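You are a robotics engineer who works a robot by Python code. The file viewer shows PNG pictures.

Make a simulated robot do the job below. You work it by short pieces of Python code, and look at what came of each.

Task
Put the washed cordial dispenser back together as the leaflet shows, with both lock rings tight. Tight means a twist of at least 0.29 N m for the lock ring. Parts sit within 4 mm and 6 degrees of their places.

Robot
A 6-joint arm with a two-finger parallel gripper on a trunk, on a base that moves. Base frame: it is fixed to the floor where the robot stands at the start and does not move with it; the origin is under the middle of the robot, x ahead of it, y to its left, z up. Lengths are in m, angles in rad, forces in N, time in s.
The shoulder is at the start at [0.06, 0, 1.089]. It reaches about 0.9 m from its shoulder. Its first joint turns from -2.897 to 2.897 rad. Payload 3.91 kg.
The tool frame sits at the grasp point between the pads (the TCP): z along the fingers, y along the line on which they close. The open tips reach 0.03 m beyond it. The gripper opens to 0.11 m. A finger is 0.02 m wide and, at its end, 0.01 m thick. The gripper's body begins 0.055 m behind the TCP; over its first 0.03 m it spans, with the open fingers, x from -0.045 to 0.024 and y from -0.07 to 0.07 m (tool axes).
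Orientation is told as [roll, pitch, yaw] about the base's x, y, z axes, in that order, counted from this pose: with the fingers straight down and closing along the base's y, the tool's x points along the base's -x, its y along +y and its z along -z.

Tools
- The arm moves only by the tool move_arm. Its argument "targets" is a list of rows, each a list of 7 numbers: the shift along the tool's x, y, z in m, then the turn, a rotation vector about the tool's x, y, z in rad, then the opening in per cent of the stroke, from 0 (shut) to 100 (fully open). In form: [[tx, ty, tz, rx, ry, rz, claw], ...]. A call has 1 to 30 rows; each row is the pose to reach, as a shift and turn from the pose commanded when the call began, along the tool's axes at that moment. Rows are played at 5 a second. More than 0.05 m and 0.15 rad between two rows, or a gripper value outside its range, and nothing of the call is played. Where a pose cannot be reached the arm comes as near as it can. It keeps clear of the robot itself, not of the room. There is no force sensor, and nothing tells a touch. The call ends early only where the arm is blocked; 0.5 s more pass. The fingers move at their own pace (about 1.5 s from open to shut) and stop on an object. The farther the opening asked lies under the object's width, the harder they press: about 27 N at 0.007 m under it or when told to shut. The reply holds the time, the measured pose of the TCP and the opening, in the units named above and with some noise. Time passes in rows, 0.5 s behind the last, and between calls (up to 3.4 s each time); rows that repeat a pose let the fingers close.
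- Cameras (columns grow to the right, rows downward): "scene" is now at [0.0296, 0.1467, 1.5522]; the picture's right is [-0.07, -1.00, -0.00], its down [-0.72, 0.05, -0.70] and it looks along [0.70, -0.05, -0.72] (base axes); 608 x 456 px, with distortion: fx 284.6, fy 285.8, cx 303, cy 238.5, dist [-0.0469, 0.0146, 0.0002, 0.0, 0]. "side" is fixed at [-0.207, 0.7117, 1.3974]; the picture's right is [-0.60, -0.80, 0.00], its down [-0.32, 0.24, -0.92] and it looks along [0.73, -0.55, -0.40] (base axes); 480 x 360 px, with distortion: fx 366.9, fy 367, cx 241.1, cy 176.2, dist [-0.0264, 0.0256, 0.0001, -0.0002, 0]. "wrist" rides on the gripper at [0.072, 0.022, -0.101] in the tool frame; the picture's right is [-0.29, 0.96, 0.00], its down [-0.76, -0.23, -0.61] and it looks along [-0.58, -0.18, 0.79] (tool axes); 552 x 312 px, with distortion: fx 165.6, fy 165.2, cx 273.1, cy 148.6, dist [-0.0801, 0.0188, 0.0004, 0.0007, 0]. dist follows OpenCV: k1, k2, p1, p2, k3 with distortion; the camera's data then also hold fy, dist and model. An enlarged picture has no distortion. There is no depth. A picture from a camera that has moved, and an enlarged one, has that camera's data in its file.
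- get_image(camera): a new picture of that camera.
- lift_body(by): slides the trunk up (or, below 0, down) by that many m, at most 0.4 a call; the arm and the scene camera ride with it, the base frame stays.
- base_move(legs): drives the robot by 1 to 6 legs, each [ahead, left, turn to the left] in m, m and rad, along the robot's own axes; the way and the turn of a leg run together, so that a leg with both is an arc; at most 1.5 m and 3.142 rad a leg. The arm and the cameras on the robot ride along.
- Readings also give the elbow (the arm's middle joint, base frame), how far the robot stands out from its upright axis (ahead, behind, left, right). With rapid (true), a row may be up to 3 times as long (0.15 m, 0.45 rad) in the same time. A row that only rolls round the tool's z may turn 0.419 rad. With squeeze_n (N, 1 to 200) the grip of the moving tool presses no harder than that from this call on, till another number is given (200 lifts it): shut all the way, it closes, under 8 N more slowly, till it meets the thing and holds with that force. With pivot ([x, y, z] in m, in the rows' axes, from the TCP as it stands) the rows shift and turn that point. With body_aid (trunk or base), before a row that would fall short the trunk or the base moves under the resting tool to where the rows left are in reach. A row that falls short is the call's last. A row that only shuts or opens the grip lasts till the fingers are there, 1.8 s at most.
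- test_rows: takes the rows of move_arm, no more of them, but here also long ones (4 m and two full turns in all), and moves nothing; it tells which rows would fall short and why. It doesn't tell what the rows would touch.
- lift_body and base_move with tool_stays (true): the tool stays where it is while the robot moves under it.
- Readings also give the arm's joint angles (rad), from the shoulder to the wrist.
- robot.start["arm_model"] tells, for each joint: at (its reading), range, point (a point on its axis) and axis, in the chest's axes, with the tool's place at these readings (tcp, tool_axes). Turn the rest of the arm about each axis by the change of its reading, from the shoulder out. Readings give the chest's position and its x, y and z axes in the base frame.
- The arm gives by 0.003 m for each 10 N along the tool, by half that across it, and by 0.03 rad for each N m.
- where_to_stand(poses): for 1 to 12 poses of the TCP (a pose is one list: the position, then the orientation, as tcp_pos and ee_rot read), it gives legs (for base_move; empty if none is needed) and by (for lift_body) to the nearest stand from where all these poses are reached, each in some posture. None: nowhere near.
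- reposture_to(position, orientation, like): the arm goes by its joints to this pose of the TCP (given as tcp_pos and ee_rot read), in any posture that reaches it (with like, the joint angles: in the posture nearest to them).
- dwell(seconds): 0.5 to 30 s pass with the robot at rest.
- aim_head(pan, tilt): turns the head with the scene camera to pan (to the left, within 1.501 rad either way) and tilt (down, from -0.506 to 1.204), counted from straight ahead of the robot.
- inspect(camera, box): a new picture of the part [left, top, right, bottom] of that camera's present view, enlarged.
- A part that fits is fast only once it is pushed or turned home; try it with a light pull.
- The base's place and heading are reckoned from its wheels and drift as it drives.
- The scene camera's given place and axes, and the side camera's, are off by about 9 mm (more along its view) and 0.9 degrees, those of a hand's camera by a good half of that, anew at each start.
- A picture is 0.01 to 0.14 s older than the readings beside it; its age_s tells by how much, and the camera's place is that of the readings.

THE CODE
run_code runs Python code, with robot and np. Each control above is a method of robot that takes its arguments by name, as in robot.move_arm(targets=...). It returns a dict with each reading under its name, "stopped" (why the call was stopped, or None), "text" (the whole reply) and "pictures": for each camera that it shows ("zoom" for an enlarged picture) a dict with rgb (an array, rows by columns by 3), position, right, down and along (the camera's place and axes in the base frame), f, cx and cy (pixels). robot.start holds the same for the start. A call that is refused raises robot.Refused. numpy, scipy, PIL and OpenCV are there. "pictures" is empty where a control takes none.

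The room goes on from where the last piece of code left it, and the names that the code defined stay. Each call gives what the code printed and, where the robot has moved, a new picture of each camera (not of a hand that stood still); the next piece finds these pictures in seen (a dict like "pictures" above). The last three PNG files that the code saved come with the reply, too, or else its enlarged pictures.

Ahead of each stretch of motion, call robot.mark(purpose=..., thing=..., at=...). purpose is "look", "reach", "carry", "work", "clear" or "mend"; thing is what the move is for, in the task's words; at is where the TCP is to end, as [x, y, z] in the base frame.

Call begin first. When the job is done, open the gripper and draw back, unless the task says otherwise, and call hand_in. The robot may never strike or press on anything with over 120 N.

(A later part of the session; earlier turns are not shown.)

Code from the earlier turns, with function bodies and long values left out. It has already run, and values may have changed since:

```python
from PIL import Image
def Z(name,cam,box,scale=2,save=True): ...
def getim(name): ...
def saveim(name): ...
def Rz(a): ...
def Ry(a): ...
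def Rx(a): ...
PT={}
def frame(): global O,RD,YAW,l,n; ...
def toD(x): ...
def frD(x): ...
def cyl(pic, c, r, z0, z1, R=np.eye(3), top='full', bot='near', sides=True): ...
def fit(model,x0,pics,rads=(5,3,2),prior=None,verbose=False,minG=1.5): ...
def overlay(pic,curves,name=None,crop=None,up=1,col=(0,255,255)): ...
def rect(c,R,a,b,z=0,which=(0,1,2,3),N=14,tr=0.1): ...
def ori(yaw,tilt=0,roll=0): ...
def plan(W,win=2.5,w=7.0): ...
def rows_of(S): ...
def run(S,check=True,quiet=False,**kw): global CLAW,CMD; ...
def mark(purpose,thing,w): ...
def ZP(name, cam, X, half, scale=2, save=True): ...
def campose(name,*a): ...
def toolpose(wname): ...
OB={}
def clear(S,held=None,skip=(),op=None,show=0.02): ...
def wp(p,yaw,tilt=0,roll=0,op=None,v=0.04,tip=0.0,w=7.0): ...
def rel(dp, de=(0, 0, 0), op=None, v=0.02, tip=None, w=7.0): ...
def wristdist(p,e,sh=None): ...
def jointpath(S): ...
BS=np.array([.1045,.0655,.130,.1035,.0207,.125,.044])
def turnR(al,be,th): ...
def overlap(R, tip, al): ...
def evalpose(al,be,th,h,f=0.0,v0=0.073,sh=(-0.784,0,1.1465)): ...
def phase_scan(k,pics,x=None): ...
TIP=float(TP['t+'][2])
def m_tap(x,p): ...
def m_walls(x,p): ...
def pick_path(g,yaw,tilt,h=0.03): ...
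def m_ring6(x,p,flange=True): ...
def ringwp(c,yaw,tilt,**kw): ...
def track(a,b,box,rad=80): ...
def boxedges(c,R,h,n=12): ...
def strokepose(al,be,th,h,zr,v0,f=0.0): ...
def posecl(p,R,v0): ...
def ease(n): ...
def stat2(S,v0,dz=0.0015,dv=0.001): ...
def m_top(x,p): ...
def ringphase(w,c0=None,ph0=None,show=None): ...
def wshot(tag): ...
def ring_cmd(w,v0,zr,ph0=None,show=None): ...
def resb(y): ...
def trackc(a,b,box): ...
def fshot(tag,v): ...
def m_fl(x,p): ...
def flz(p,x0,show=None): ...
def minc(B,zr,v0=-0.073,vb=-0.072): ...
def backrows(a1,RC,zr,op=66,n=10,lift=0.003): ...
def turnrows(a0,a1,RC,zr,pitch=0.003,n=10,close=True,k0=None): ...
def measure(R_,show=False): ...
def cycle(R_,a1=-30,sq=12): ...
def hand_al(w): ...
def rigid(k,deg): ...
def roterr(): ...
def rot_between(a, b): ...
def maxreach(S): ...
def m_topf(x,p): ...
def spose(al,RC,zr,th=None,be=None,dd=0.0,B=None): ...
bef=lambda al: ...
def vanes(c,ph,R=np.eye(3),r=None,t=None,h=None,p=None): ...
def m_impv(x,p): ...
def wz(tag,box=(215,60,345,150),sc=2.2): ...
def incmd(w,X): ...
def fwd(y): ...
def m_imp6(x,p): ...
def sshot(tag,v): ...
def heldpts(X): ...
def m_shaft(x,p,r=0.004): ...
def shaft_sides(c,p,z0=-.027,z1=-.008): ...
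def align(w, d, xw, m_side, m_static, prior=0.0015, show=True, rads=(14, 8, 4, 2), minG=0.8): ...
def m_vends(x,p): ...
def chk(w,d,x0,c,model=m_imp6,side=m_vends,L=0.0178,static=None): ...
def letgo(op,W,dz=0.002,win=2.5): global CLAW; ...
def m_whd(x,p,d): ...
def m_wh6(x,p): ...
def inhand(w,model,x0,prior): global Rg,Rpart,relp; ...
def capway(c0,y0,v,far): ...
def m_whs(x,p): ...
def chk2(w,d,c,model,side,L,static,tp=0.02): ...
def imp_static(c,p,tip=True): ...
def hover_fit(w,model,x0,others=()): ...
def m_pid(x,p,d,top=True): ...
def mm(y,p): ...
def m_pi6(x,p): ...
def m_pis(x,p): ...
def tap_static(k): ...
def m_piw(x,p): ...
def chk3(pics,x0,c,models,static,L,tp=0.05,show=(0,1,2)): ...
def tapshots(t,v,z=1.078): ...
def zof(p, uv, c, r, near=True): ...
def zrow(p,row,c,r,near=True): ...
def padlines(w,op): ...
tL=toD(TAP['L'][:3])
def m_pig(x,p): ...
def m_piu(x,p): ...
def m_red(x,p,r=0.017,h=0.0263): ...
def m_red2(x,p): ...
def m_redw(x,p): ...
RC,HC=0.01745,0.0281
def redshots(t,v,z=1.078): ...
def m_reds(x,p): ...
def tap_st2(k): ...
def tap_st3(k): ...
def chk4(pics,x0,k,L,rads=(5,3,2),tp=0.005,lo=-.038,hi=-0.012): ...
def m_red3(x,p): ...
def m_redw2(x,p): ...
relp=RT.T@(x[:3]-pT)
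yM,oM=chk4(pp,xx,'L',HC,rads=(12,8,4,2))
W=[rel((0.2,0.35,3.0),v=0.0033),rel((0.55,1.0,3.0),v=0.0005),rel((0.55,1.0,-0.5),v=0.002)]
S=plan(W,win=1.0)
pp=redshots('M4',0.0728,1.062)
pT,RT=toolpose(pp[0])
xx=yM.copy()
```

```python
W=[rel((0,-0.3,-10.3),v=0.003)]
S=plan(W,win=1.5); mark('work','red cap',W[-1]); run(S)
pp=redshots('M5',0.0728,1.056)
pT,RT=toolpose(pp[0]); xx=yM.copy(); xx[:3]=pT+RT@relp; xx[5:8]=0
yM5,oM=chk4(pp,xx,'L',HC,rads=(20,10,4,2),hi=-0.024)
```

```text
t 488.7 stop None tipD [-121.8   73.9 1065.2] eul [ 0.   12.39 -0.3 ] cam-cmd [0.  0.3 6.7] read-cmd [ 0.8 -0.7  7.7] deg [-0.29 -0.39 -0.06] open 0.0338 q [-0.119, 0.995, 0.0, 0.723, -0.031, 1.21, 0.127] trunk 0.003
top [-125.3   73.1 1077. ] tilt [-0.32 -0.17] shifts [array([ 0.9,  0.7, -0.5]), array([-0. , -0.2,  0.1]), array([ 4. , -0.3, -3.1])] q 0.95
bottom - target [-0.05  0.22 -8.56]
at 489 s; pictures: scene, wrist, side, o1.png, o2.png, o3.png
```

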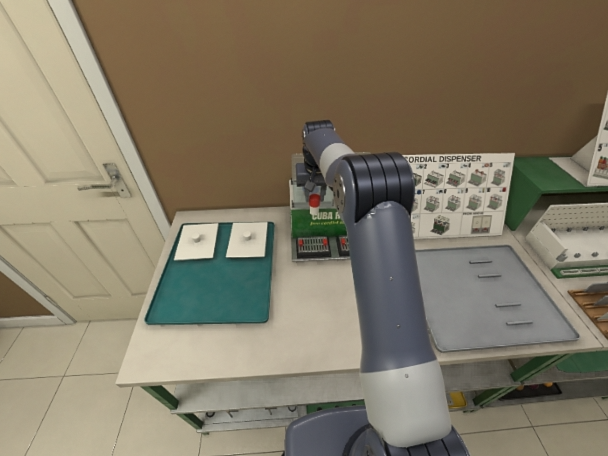

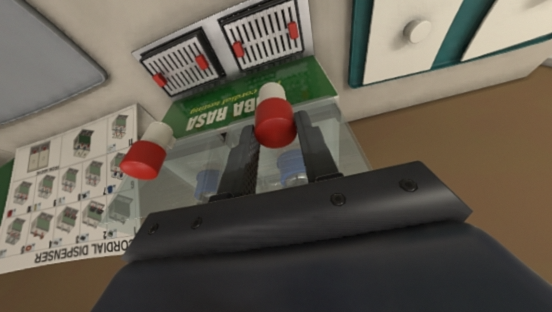

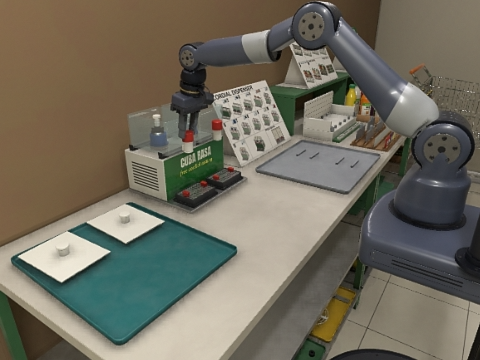

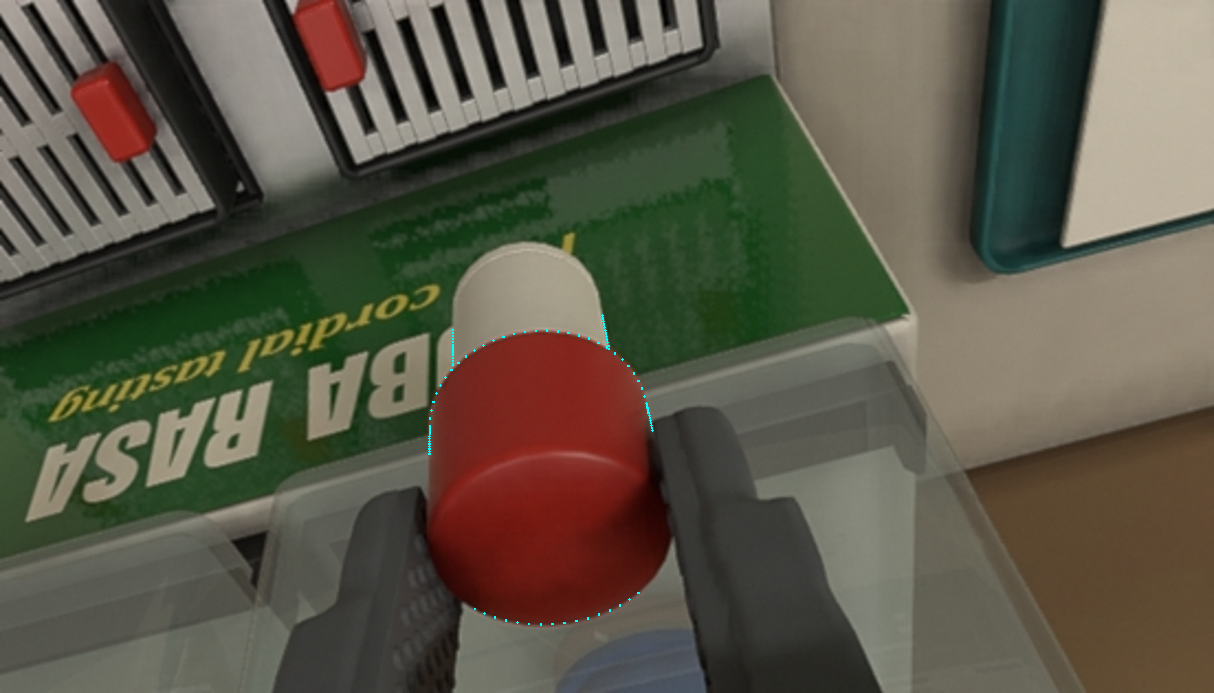

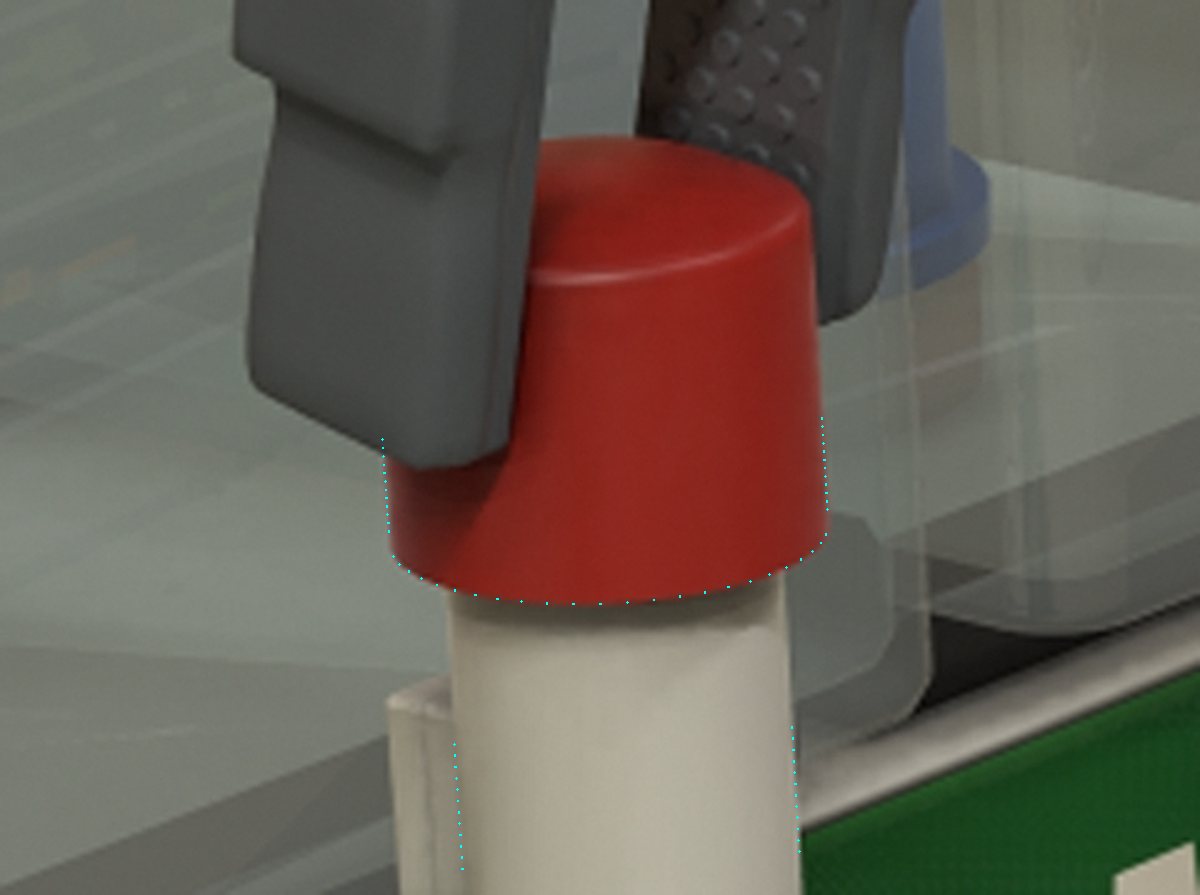

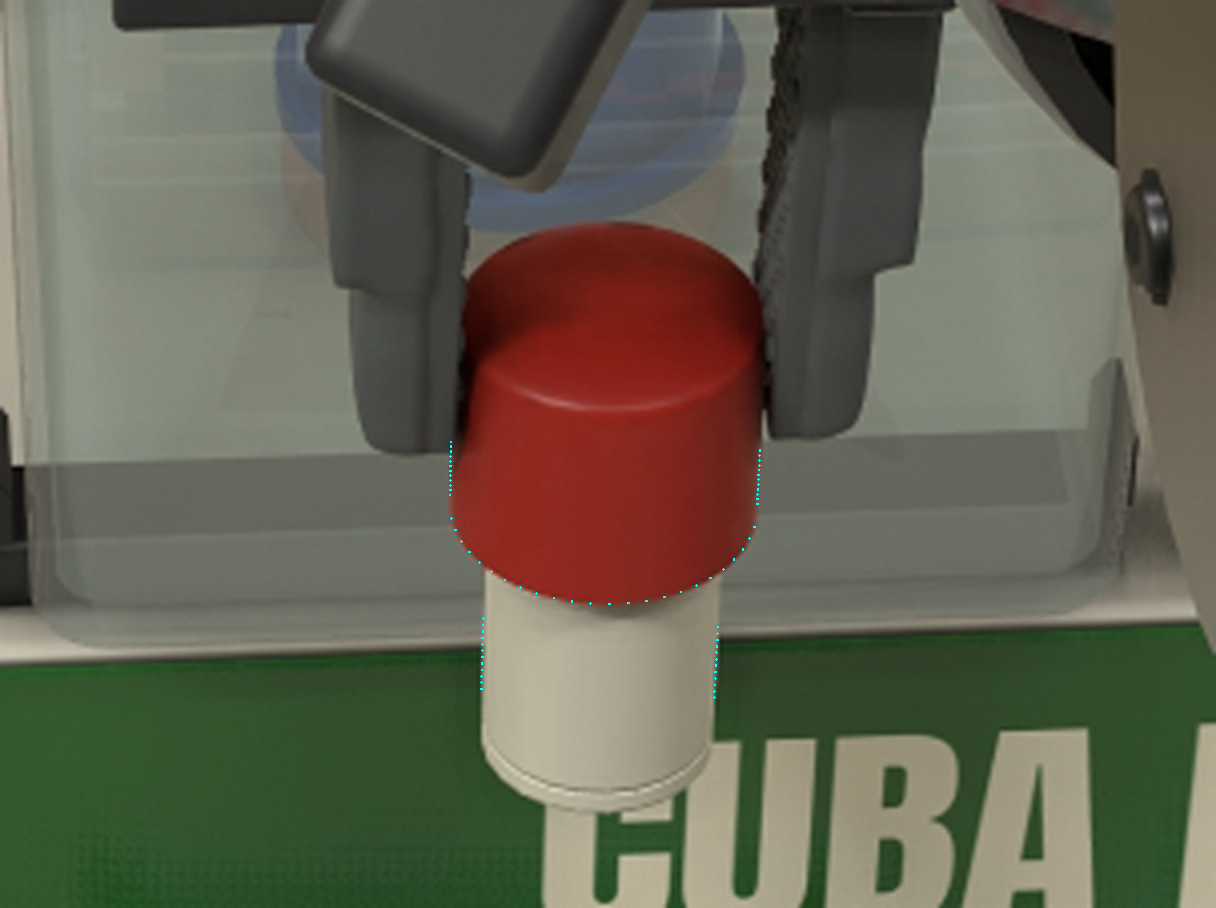

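```python
for k in ['knR','knL']+['lR%d'%i for i in range(1,5)]+['lL%d'%i for i in range(1,5)]: print(k,np.round(toD(PT[k])*1e3,1))
ZP('dlR','side',[-0.09,0.306,0.872],48,2.6); ZP('dlL','side',[-0.085,0.488,0.872],58,2.6); ZP('slid','scene',[-0.088,0.397,0.872],56,2.2)
```

```text
knR [-88.6 305.7 895.8]
knL [-87.7 487.7 895.7]
lR1 [ -1.5 368.4 871.1]
lR2 [ -5.5 237.1 871.1]
lR3 [-176.2  242.9  871. ]
lR4 [-171.8  373.7  871.1]
lL1 [ -4.4 556.7 871.1]
lL2 [  0.3 425.4 871. ]
lL3 [-170.6  419.1  870.9]
lL4 [-175.1  550.   871.1]
at 489 s; pictures: dlR.png, dlL.png, slid.png
```

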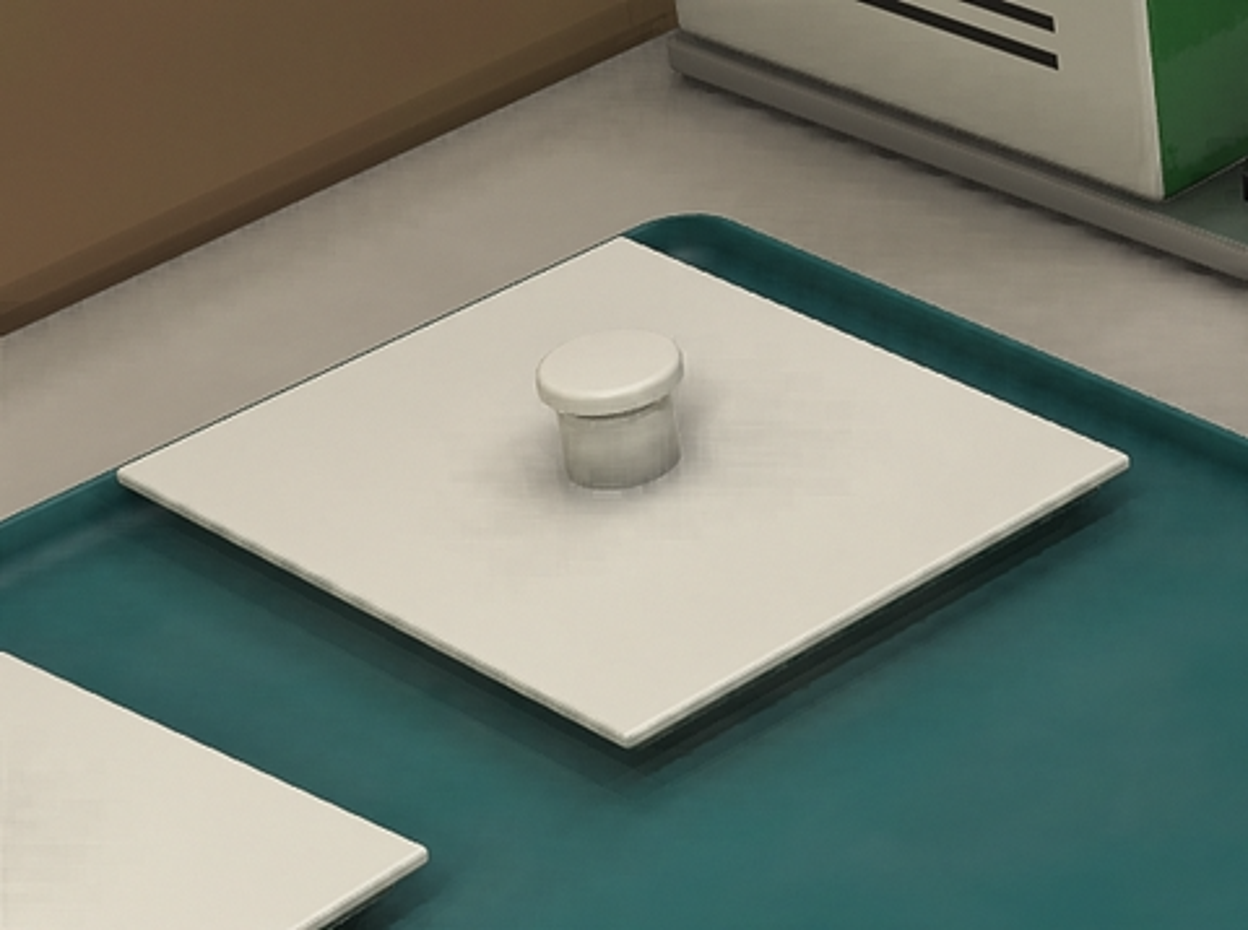

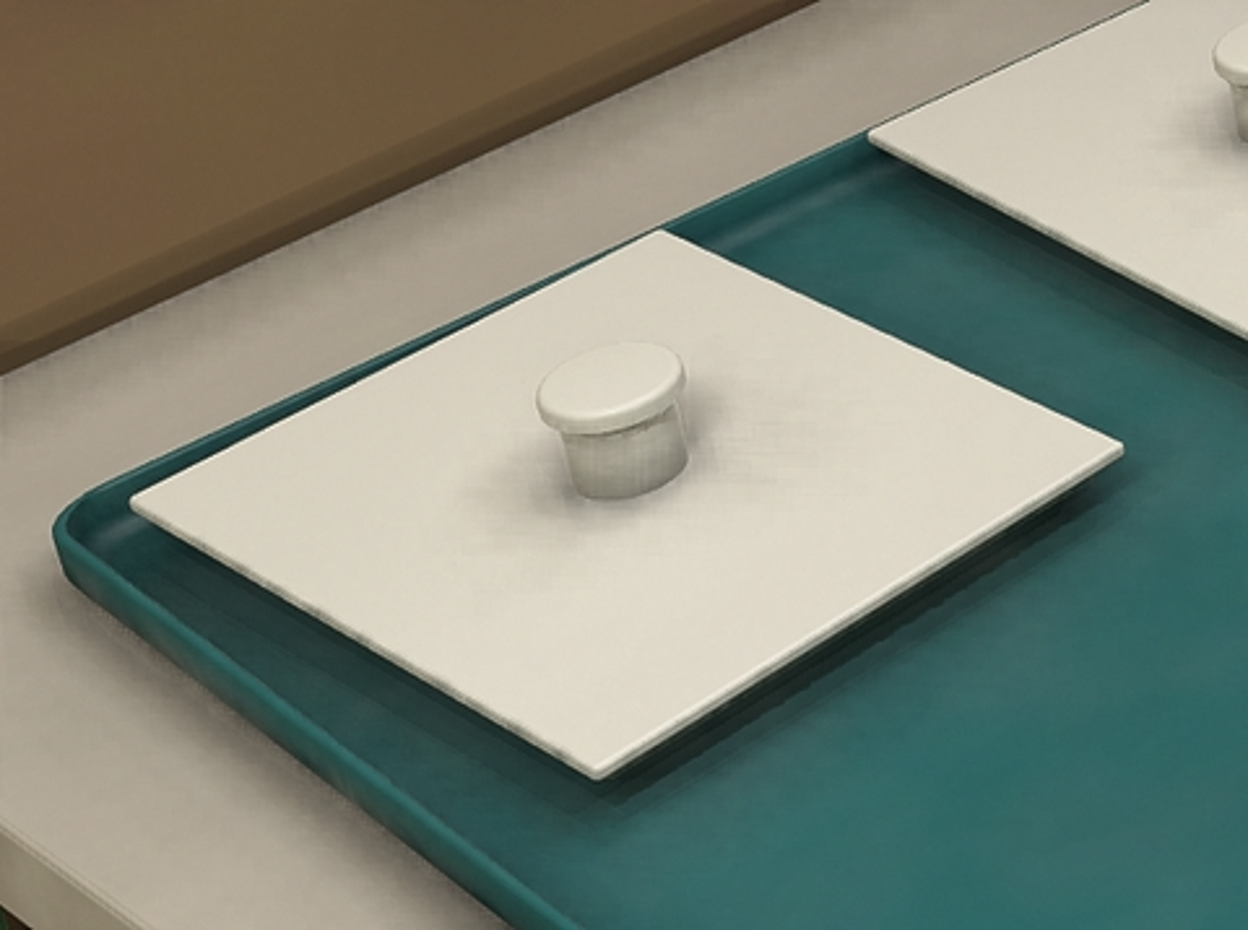

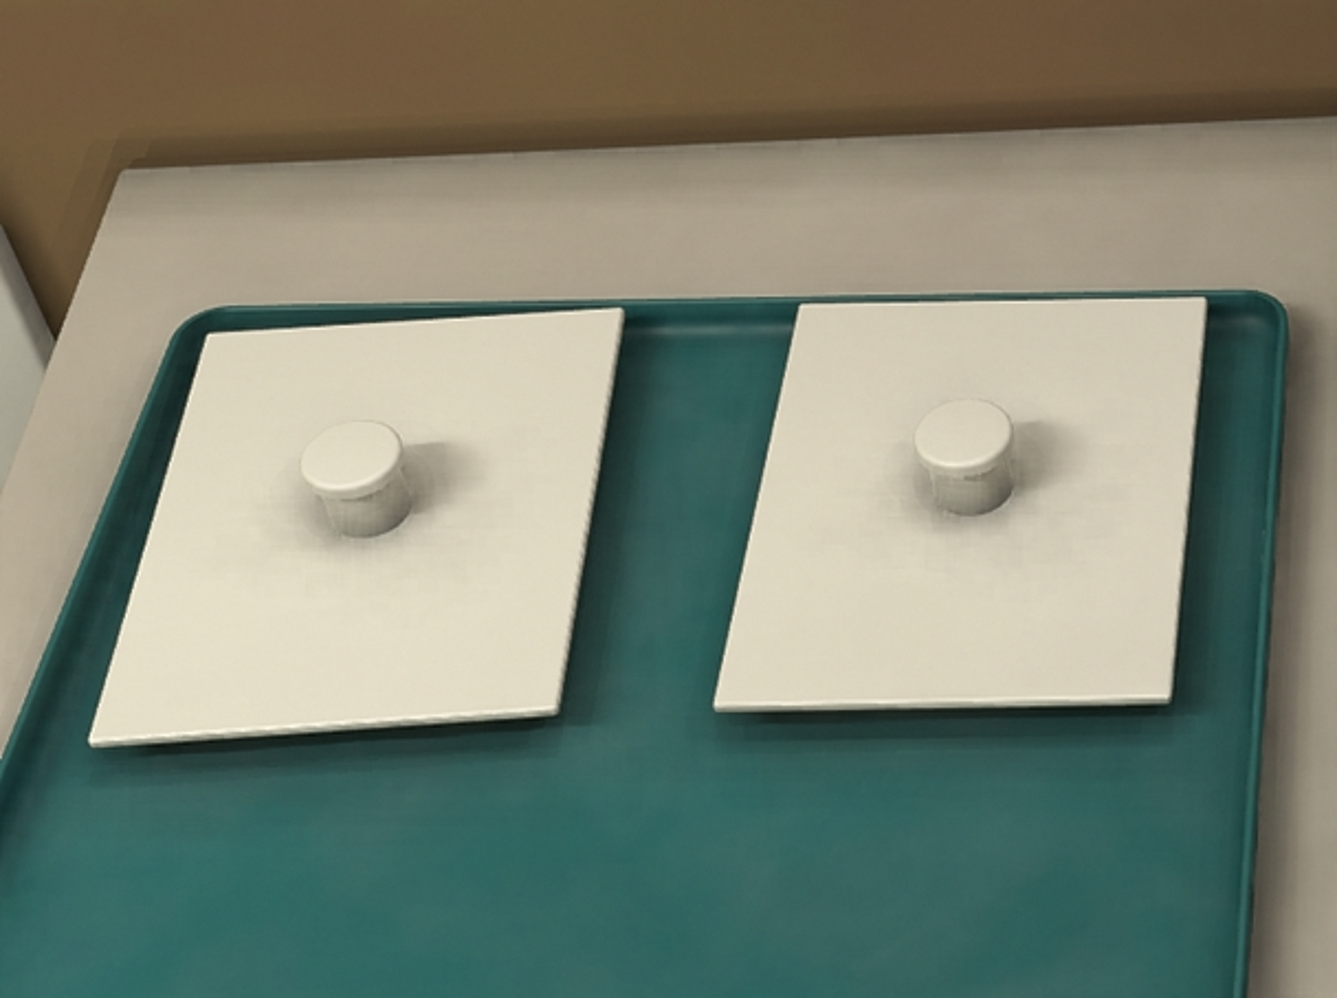

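```python
ZP('dsk','side',[-0.172,0.345,0.866],20,2.6,save=False); ZP('dsk2','side',[-0.172,0.52,0.866],24,2.6,save=False)
for n in ['dsk','dsk2']:
    a=np.asarray(getim(n)).astype(float)/255; Image.fromarray((np.clip(a*2.2,0,1)**0.6*255).astype('uint8')).save(n+'.png')
```

```text
at 489 s; pictures: dsk.png, dsk2.png
```

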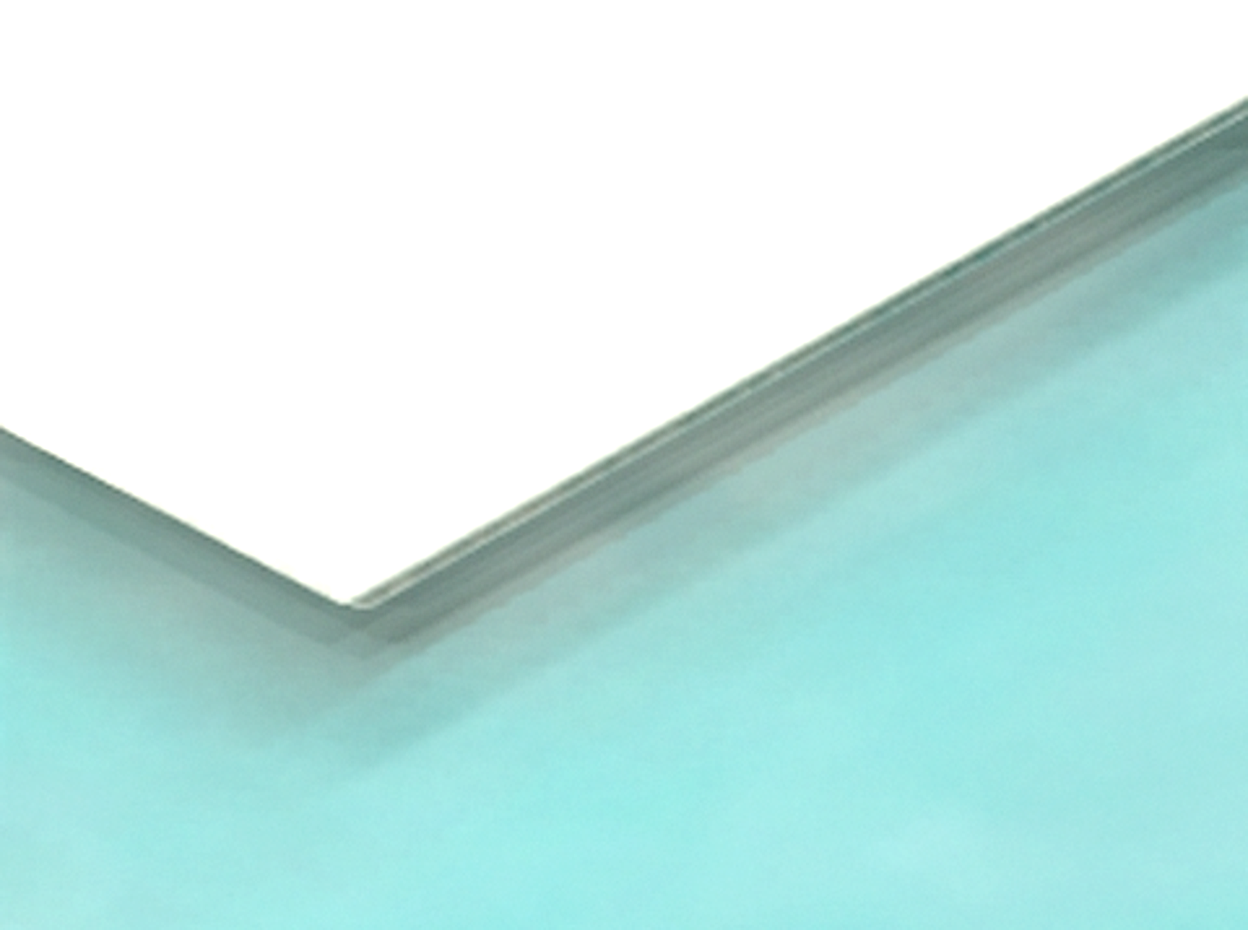

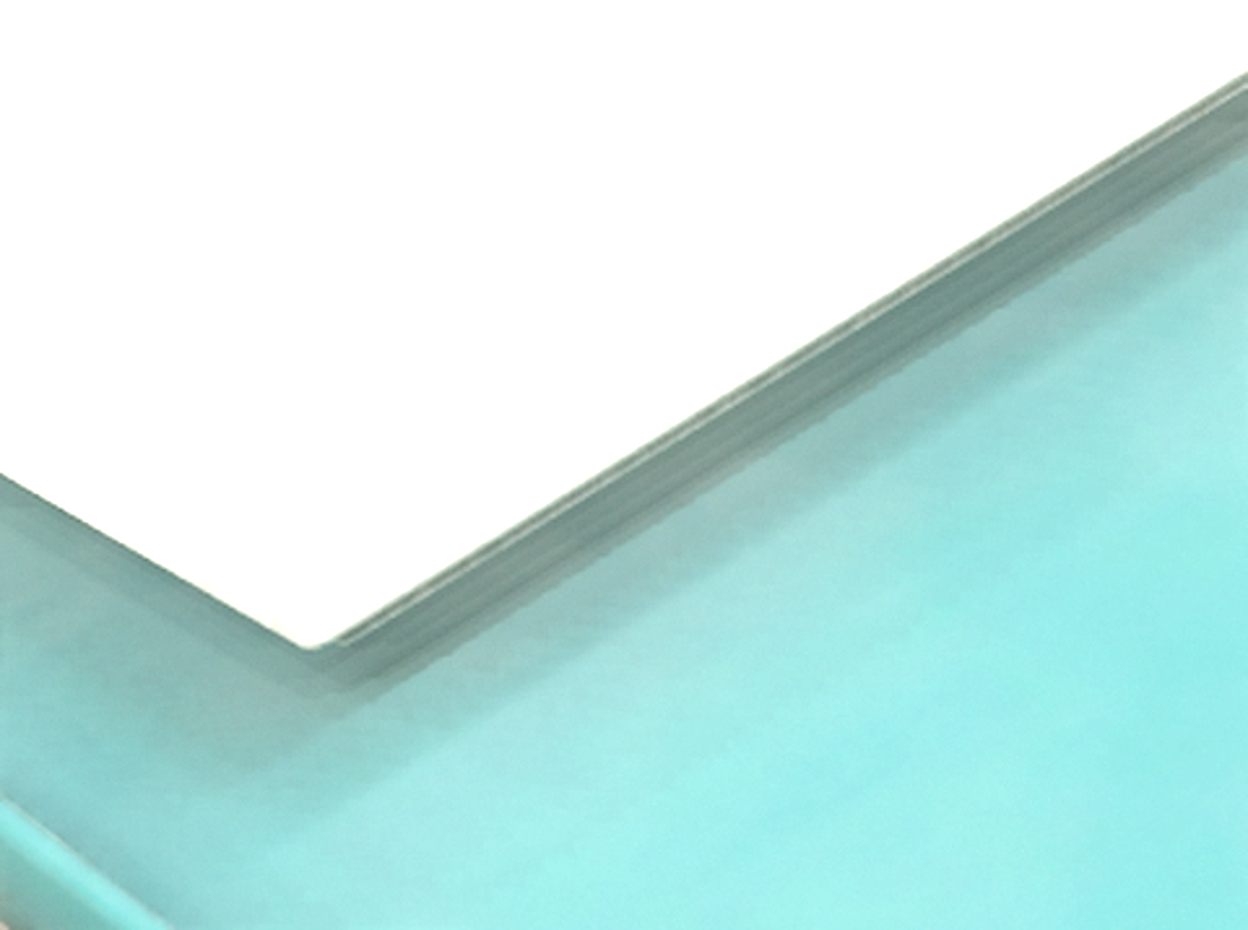

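```python
LD=dict(a=0.1712,b=0.1312,t=0.003,kr=0.0142,kh=0.0248,kt=0.006,sr=0.011)
def lidR(x): return Rx(x[4])@Ry(x[5])@Rz(x[3])@RD if len(x)>4 else Rz(x[3])@RD
def lid_curves(c,R,p,L=None,which=(0,1,2,3),knob=True,N=16,tr=0.06):
    L=L or LD; o=campose(p)[0]; d=R.T@(o-c); out=[]
    near=[d[0]>L['a']/2,d[1]<-L['b']/2,d[0]<-L['a']/2,d[1]>L['b']/2]
    for i in which: out+=rect(c,R,L['a']-0.0004,L['b']-0.0004,-L['t']+0.0002 if near[i] else -0.0002,(i,),N,tr)
    if knob: out+=cyl(p,c,L['kr'],L['kh']-L['kt'],L['kh']-0.0005,R,top='far',bot='near',sides=False)+cyl(p,c,L['sr'],0,0.01,R,top=None,bot='near',sides=False)
    return out
def m_lids(x,p):
    L=dict(zip(['a','b','t','kr','kh','kt','sr'],x[7:14])); out=[]
    if p in ('slid','dlR'): out+=lid_curves(np.array([x[0],x[1],x[6]]),Rz(x[2])@RD,p,L)
    if p in ('slid','dlL'): out+=lid_curves(np.array([x[3],x[4],x[6]]),Rz(x[5])@RD,p,L)
    s=x[14:17] if p=='slid' else np.zeros(3)
    return [c+s for c in out]
cR=frD([-0.0888,0.3055,0.871]); cL=frD([-0.0875,0.4878,0.871])
x0=np.r_[cR[:2],np.radians(-1.85),cL[:2],np.radians(2.1),0.871,list(LD.values()),0,0,0]
x=fit(m_lids,x0,['slid','dlR','dlL'],rads=(6,4,2),prior=[.002,.002,.02,.002,.002,.02,.001]+[.001]*7+[.001]*3)
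print(np.round(toD([x[0],x[1],x[6]])*1e3,1),np.degrees(x[2]),np.round(toD([x[3],x[4],x[6]])*1e3,1),np.degrees(x[5]),np.round(x[7:]*1e3,2),fit.q)
for i,p in enumerate(['slid','dlR','dlL']): overlay(p,m_lids(x,p),'o%d'%(i+1),col=(255,0,0))
xLids=x; print(BS, toD(campose('dlR')[0]), toD(campose('slid')[0]))
```

```text
[-88.9 305.7 872.1] -1.9416365618977793 [-87.5 488.1 872.1] 2.033875416136698 [171.31 131.82   3.28  13.5   25.2    5.87  11.73   0.42   0.57  -0.14] 0.9125
[0.1045 0.0655 0.13   0.1035 0.0207 0.125  0.044 ] [-0.8475  0.8505  1.3936] [-0.8158  0.1514  1.6097]
at 489 s; pictures: o1.png, o2.png, o3.png
```

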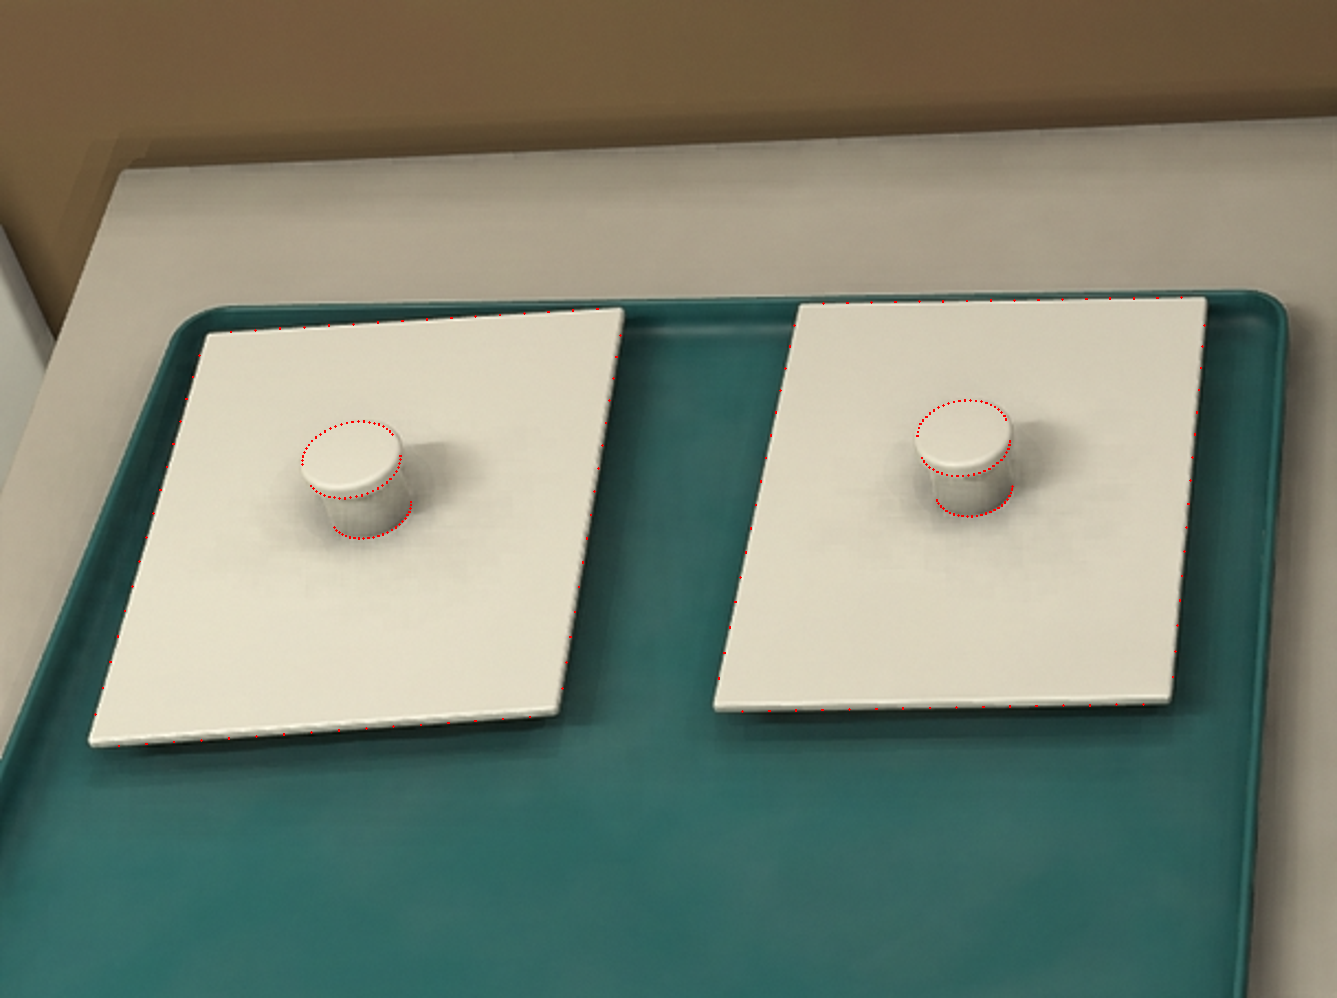

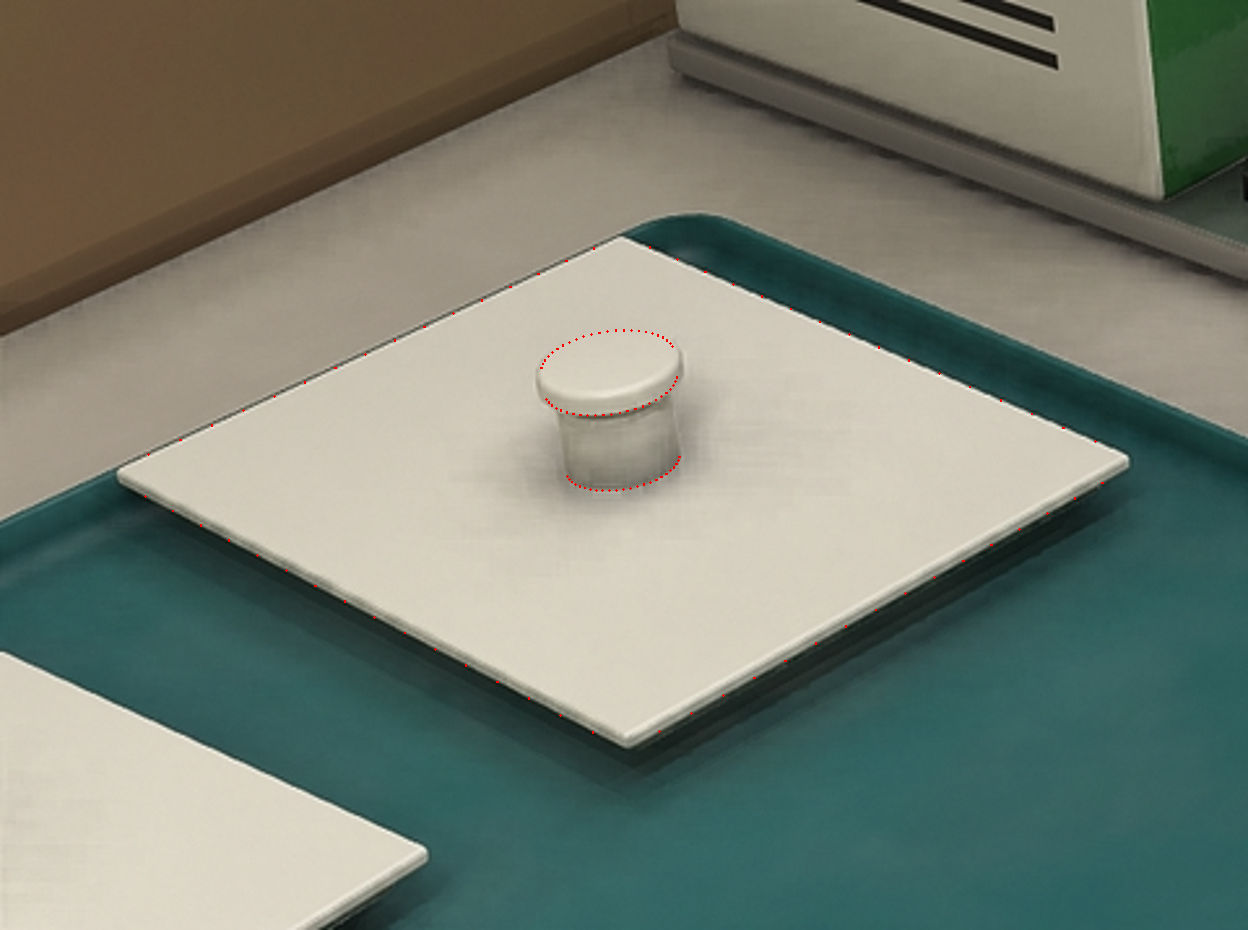

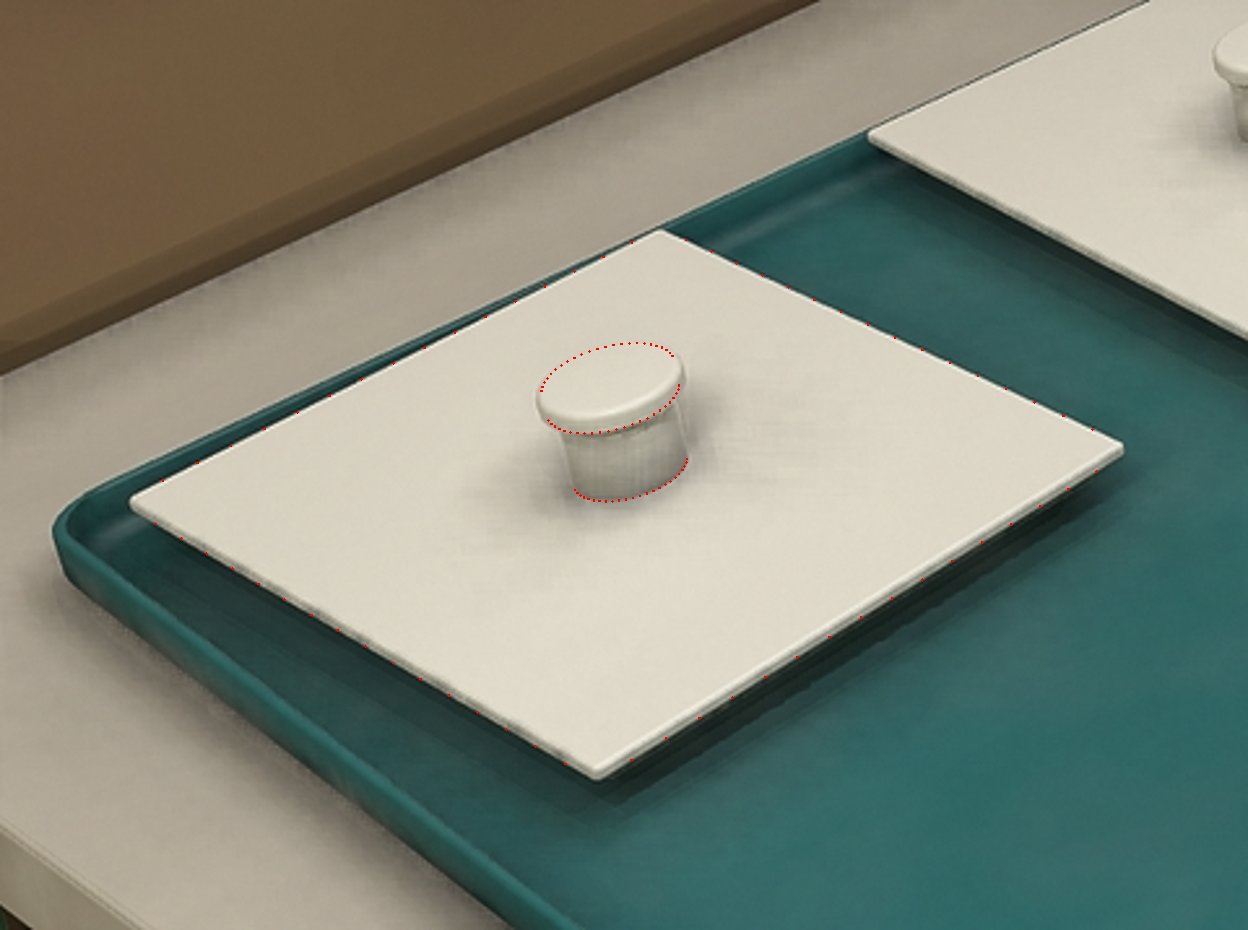

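```python
LD=dict(zip(['a','b','t','kr','kh','kt','sr'],xLids[7:14]))
LID={'R':(toD([xLids[0],xLids[1],xLids[6]]),np.degrees(xLids[2])),'L':(toD([xLids[3],xLids[4],xLids[6]]),np.degrees(xLids[5]))}
def sd_lid(c,yaw):
    R=Rz(np.radians(yaw))
    def f(X):
        Y=(X-c)@R; q=np.abs(Y-[0,0,-0.0075])-[0.0857,0.066,0.0075]; a=np.linalg.norm(np.maximum(q,0),axis=1)+np.minimum(q.max(1),0); return a
    return f
def sd_cylD(c,r,z0,z1):
    def f(X):
        q=np.stack([np.linalg.norm(X[:,:2]-c[:2],axis=1)-r,np.abs(X[:,2]-(z0+z1)/2)-(z1-z0)/2],1); return np.linalg.norm(np.maximum(q,0),axis=1)+np.minimum(q.max(1),0)
    return f
OB.pop('lids',None)
for k in 'RL': OB['lid'+k]=sd_lid(*LID[k]); OB['knob'+k]=sd_cylD(LID[k][0],0.014,0.872,0.8975)
OB['redL']=sd_cylD(tL,0.0175,1.048,1.0775)
TLd=32.; yLd=LID['R'][1]; kR=LID['R'][0]+[0,0,0.0222]; zax=ori(yLd,TLd)[:,2]; gR=kR+zax*0.012
W=[rel((-12,0,36),op=48,v=0.016), wp([-0.165,0.125,1.085],0,16,v=0.035,tip=TIP), wp([-0.150,0.25,0.99],-1,27,v=0.044,tip=TIP), wp(gR-zax*0.062,yLd,TLd,v=0.036,tip=TIP), wp(gR-zax*0.030,yLd,TLd,v=0.016,tip=TIP)]
S=letgo(48,W,dz=0.006); clear(S,show=0.03); print(maxreach(S)); jointpath(S); print(robot.test_rows(targets=rows_of(S))['text'])
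for k,cl in S: print(np.round((k[:3]+ori(*k[3:])[:,2]*TIP)*1e3),np.round(k[3:]),round(cl*1.1))
kL=LID['L'][0]+[0,0,0.0222]
for yy in (20,25,30,35,40):
    for tt in (45,48,52,56):
        z=ori(yy,tt)[:,2]; w=wp(kL+z*0.012,yy,tt,tip=TIP); print(yy,tt,round(wristdist(w['p'],w['e']),4),end=' | ')
    print()
```

```text
rows 17 near: {'fing-setL': (np.float64(7.7), 0), 'fing-pisL': (np.float64(13.0), 4), 'fing-knobR': (np.float64(16.3), 16), 'fing-redL': (np.float64(4.5), 4)}
0.6435
joint min [-0.51  0.86  0.    0.66 -0.43  0.71  0.12] max [-0.12  1.32  0.    1.01 -0.03  1.23  0.8 ] step [0.06 0.08 0.   0.09 0.07 0.1  0.11] err 0.0
every row is in reach
[-122.   74. 1065.] [ 0. 12. -0.] 48
[-122.   74. 1065.] [ 0. 12. -0.] 48
[-123.   74. 1065.] [ 0. 12. -0.] 48
[-126.   74. 1070.] [ 0. 12. -0.] 48
[-131.   76. 1082.] [ 0. 12. -0.] 48
[-141.   88. 1089.] [ 0. 13. -0.] 48
[-153.  111. 1085.] [-0. 15. -0.] 48
[-160.  142. 1069.] [-0. 18. -0.] 48
[-159.  175. 1047.] [-0. 20.  0.] 48
[-155.  208. 1021.] [-1. 23.  0.] 48
[-149.  240.  996.] [-1. 26.  0.] 48
[-138.  267.  973.] [-1. 29.  0.] 48
[-125.  289.  951.] [-2. 30.  0.] 48
[-114.  302.  933.] [-2. 32.  0.] 48
[-105.  306.  919.] [-2. 32.  0.] 48
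[-100.  306.  912.] [-2. 32.  0.] 48
[-98. 306. 909.] [-2. 32.  0.] 48
20 45 0.7077 | 20 48 0.7015 | 20 52 0.6941 | 20 56 0.688 | 
25 45 0.7042 | 25 48 0.6977 | 25 52 0.6901 | 25 56 0.6837 | 
30 45 0.702 | 30 48 0.6955 | 30 52 0.6877 | 30 56 0.6811 | 
35 45 0.7013 | 35 48 0.6947 | 35 52 0.6869 | 35 56 0.6803 | 
40 45 0.7021 | 40 48 0.6955 | 40 52 0.6877 | 40 56 0.6811 |
at 489 s; pictures: scene, wrist, side
```

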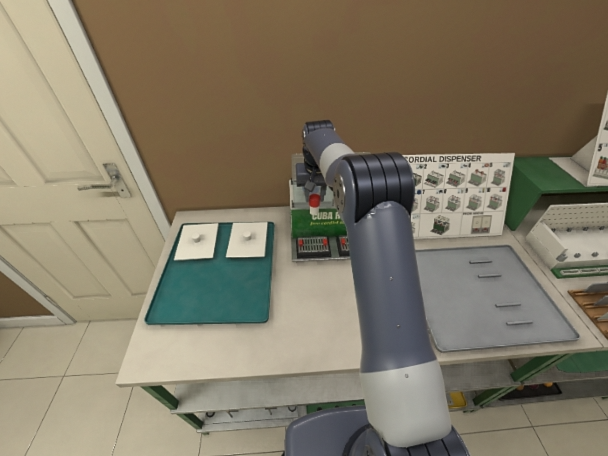

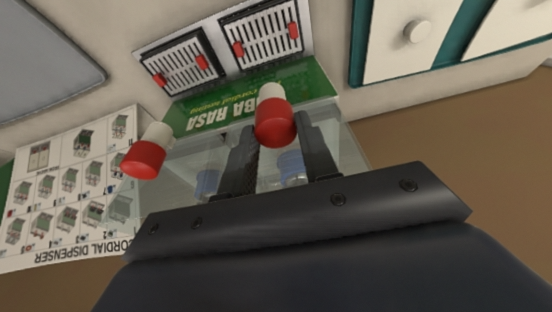

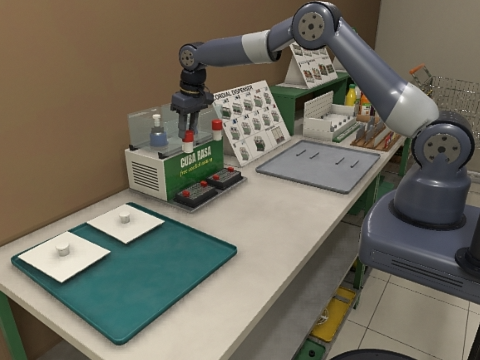

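```python
mark('reach','lid',W[-1]); run(S)
def lidshots(t,c,half_d=48,half_s=40,wbox=(110,0,440,187)):
    Z('w'+t,'wrist',list(wbox),2.2,save=False); ZP('d'+t,'side',c,half_d,2.6,save=False); ZP('s'+t,'scene',c,half_s,2.2,save=False); return ['w'+t,'d'+t,'s'+t]
pp=lidshots('K1',LID['R'][0])
def m_lidw(x,p): return lid_curves(x[:3],Rz(x[3])@RD,p,which=(1,2,3),tr=0.06)
xK=fit(m_lidw,np.r_[frD(LID['R'][0]),np.radians(LID['R'][1])],['wK1'],rads=(14,8,4,2),prior=[.003,.003,.002,.02]); overlay('wK1',m_lidw(xK,'wK1'),'o1',col=(255,0,0))
pT,RT=toolpose('wK1'); print(np.round(toD(xK[:3])*1e3,1),np.degrees(xK[3]),fit.q,'knob rel',np.round(RT.T@(xK[:3]+[0,0,0.0222]-pT)*1e3,1))
saveim('dK1')
```

```text
t 492.4 stop None tipD [-96.4 305.5 907.9] eul [-2.28 31.73  0.07] cam-cmd [ 2.2 -0.5 -0.9] read-cmd [ 0.7 -0.2 -1.8] deg [ 0.07  0.27 -0.3 ] open 0.0476 q [-0.499, 1.325, 0.0, 0.649, -0.421, 0.724, 0.794] trunk 0.003
[-88.7 306.2 873.4] -1.8753231202185645 0.8782608695652174 knob rel [ 0.1  1.  41.1]
at 492 s; pictures: scene, wrist, side, o1.png, dK1.png
```

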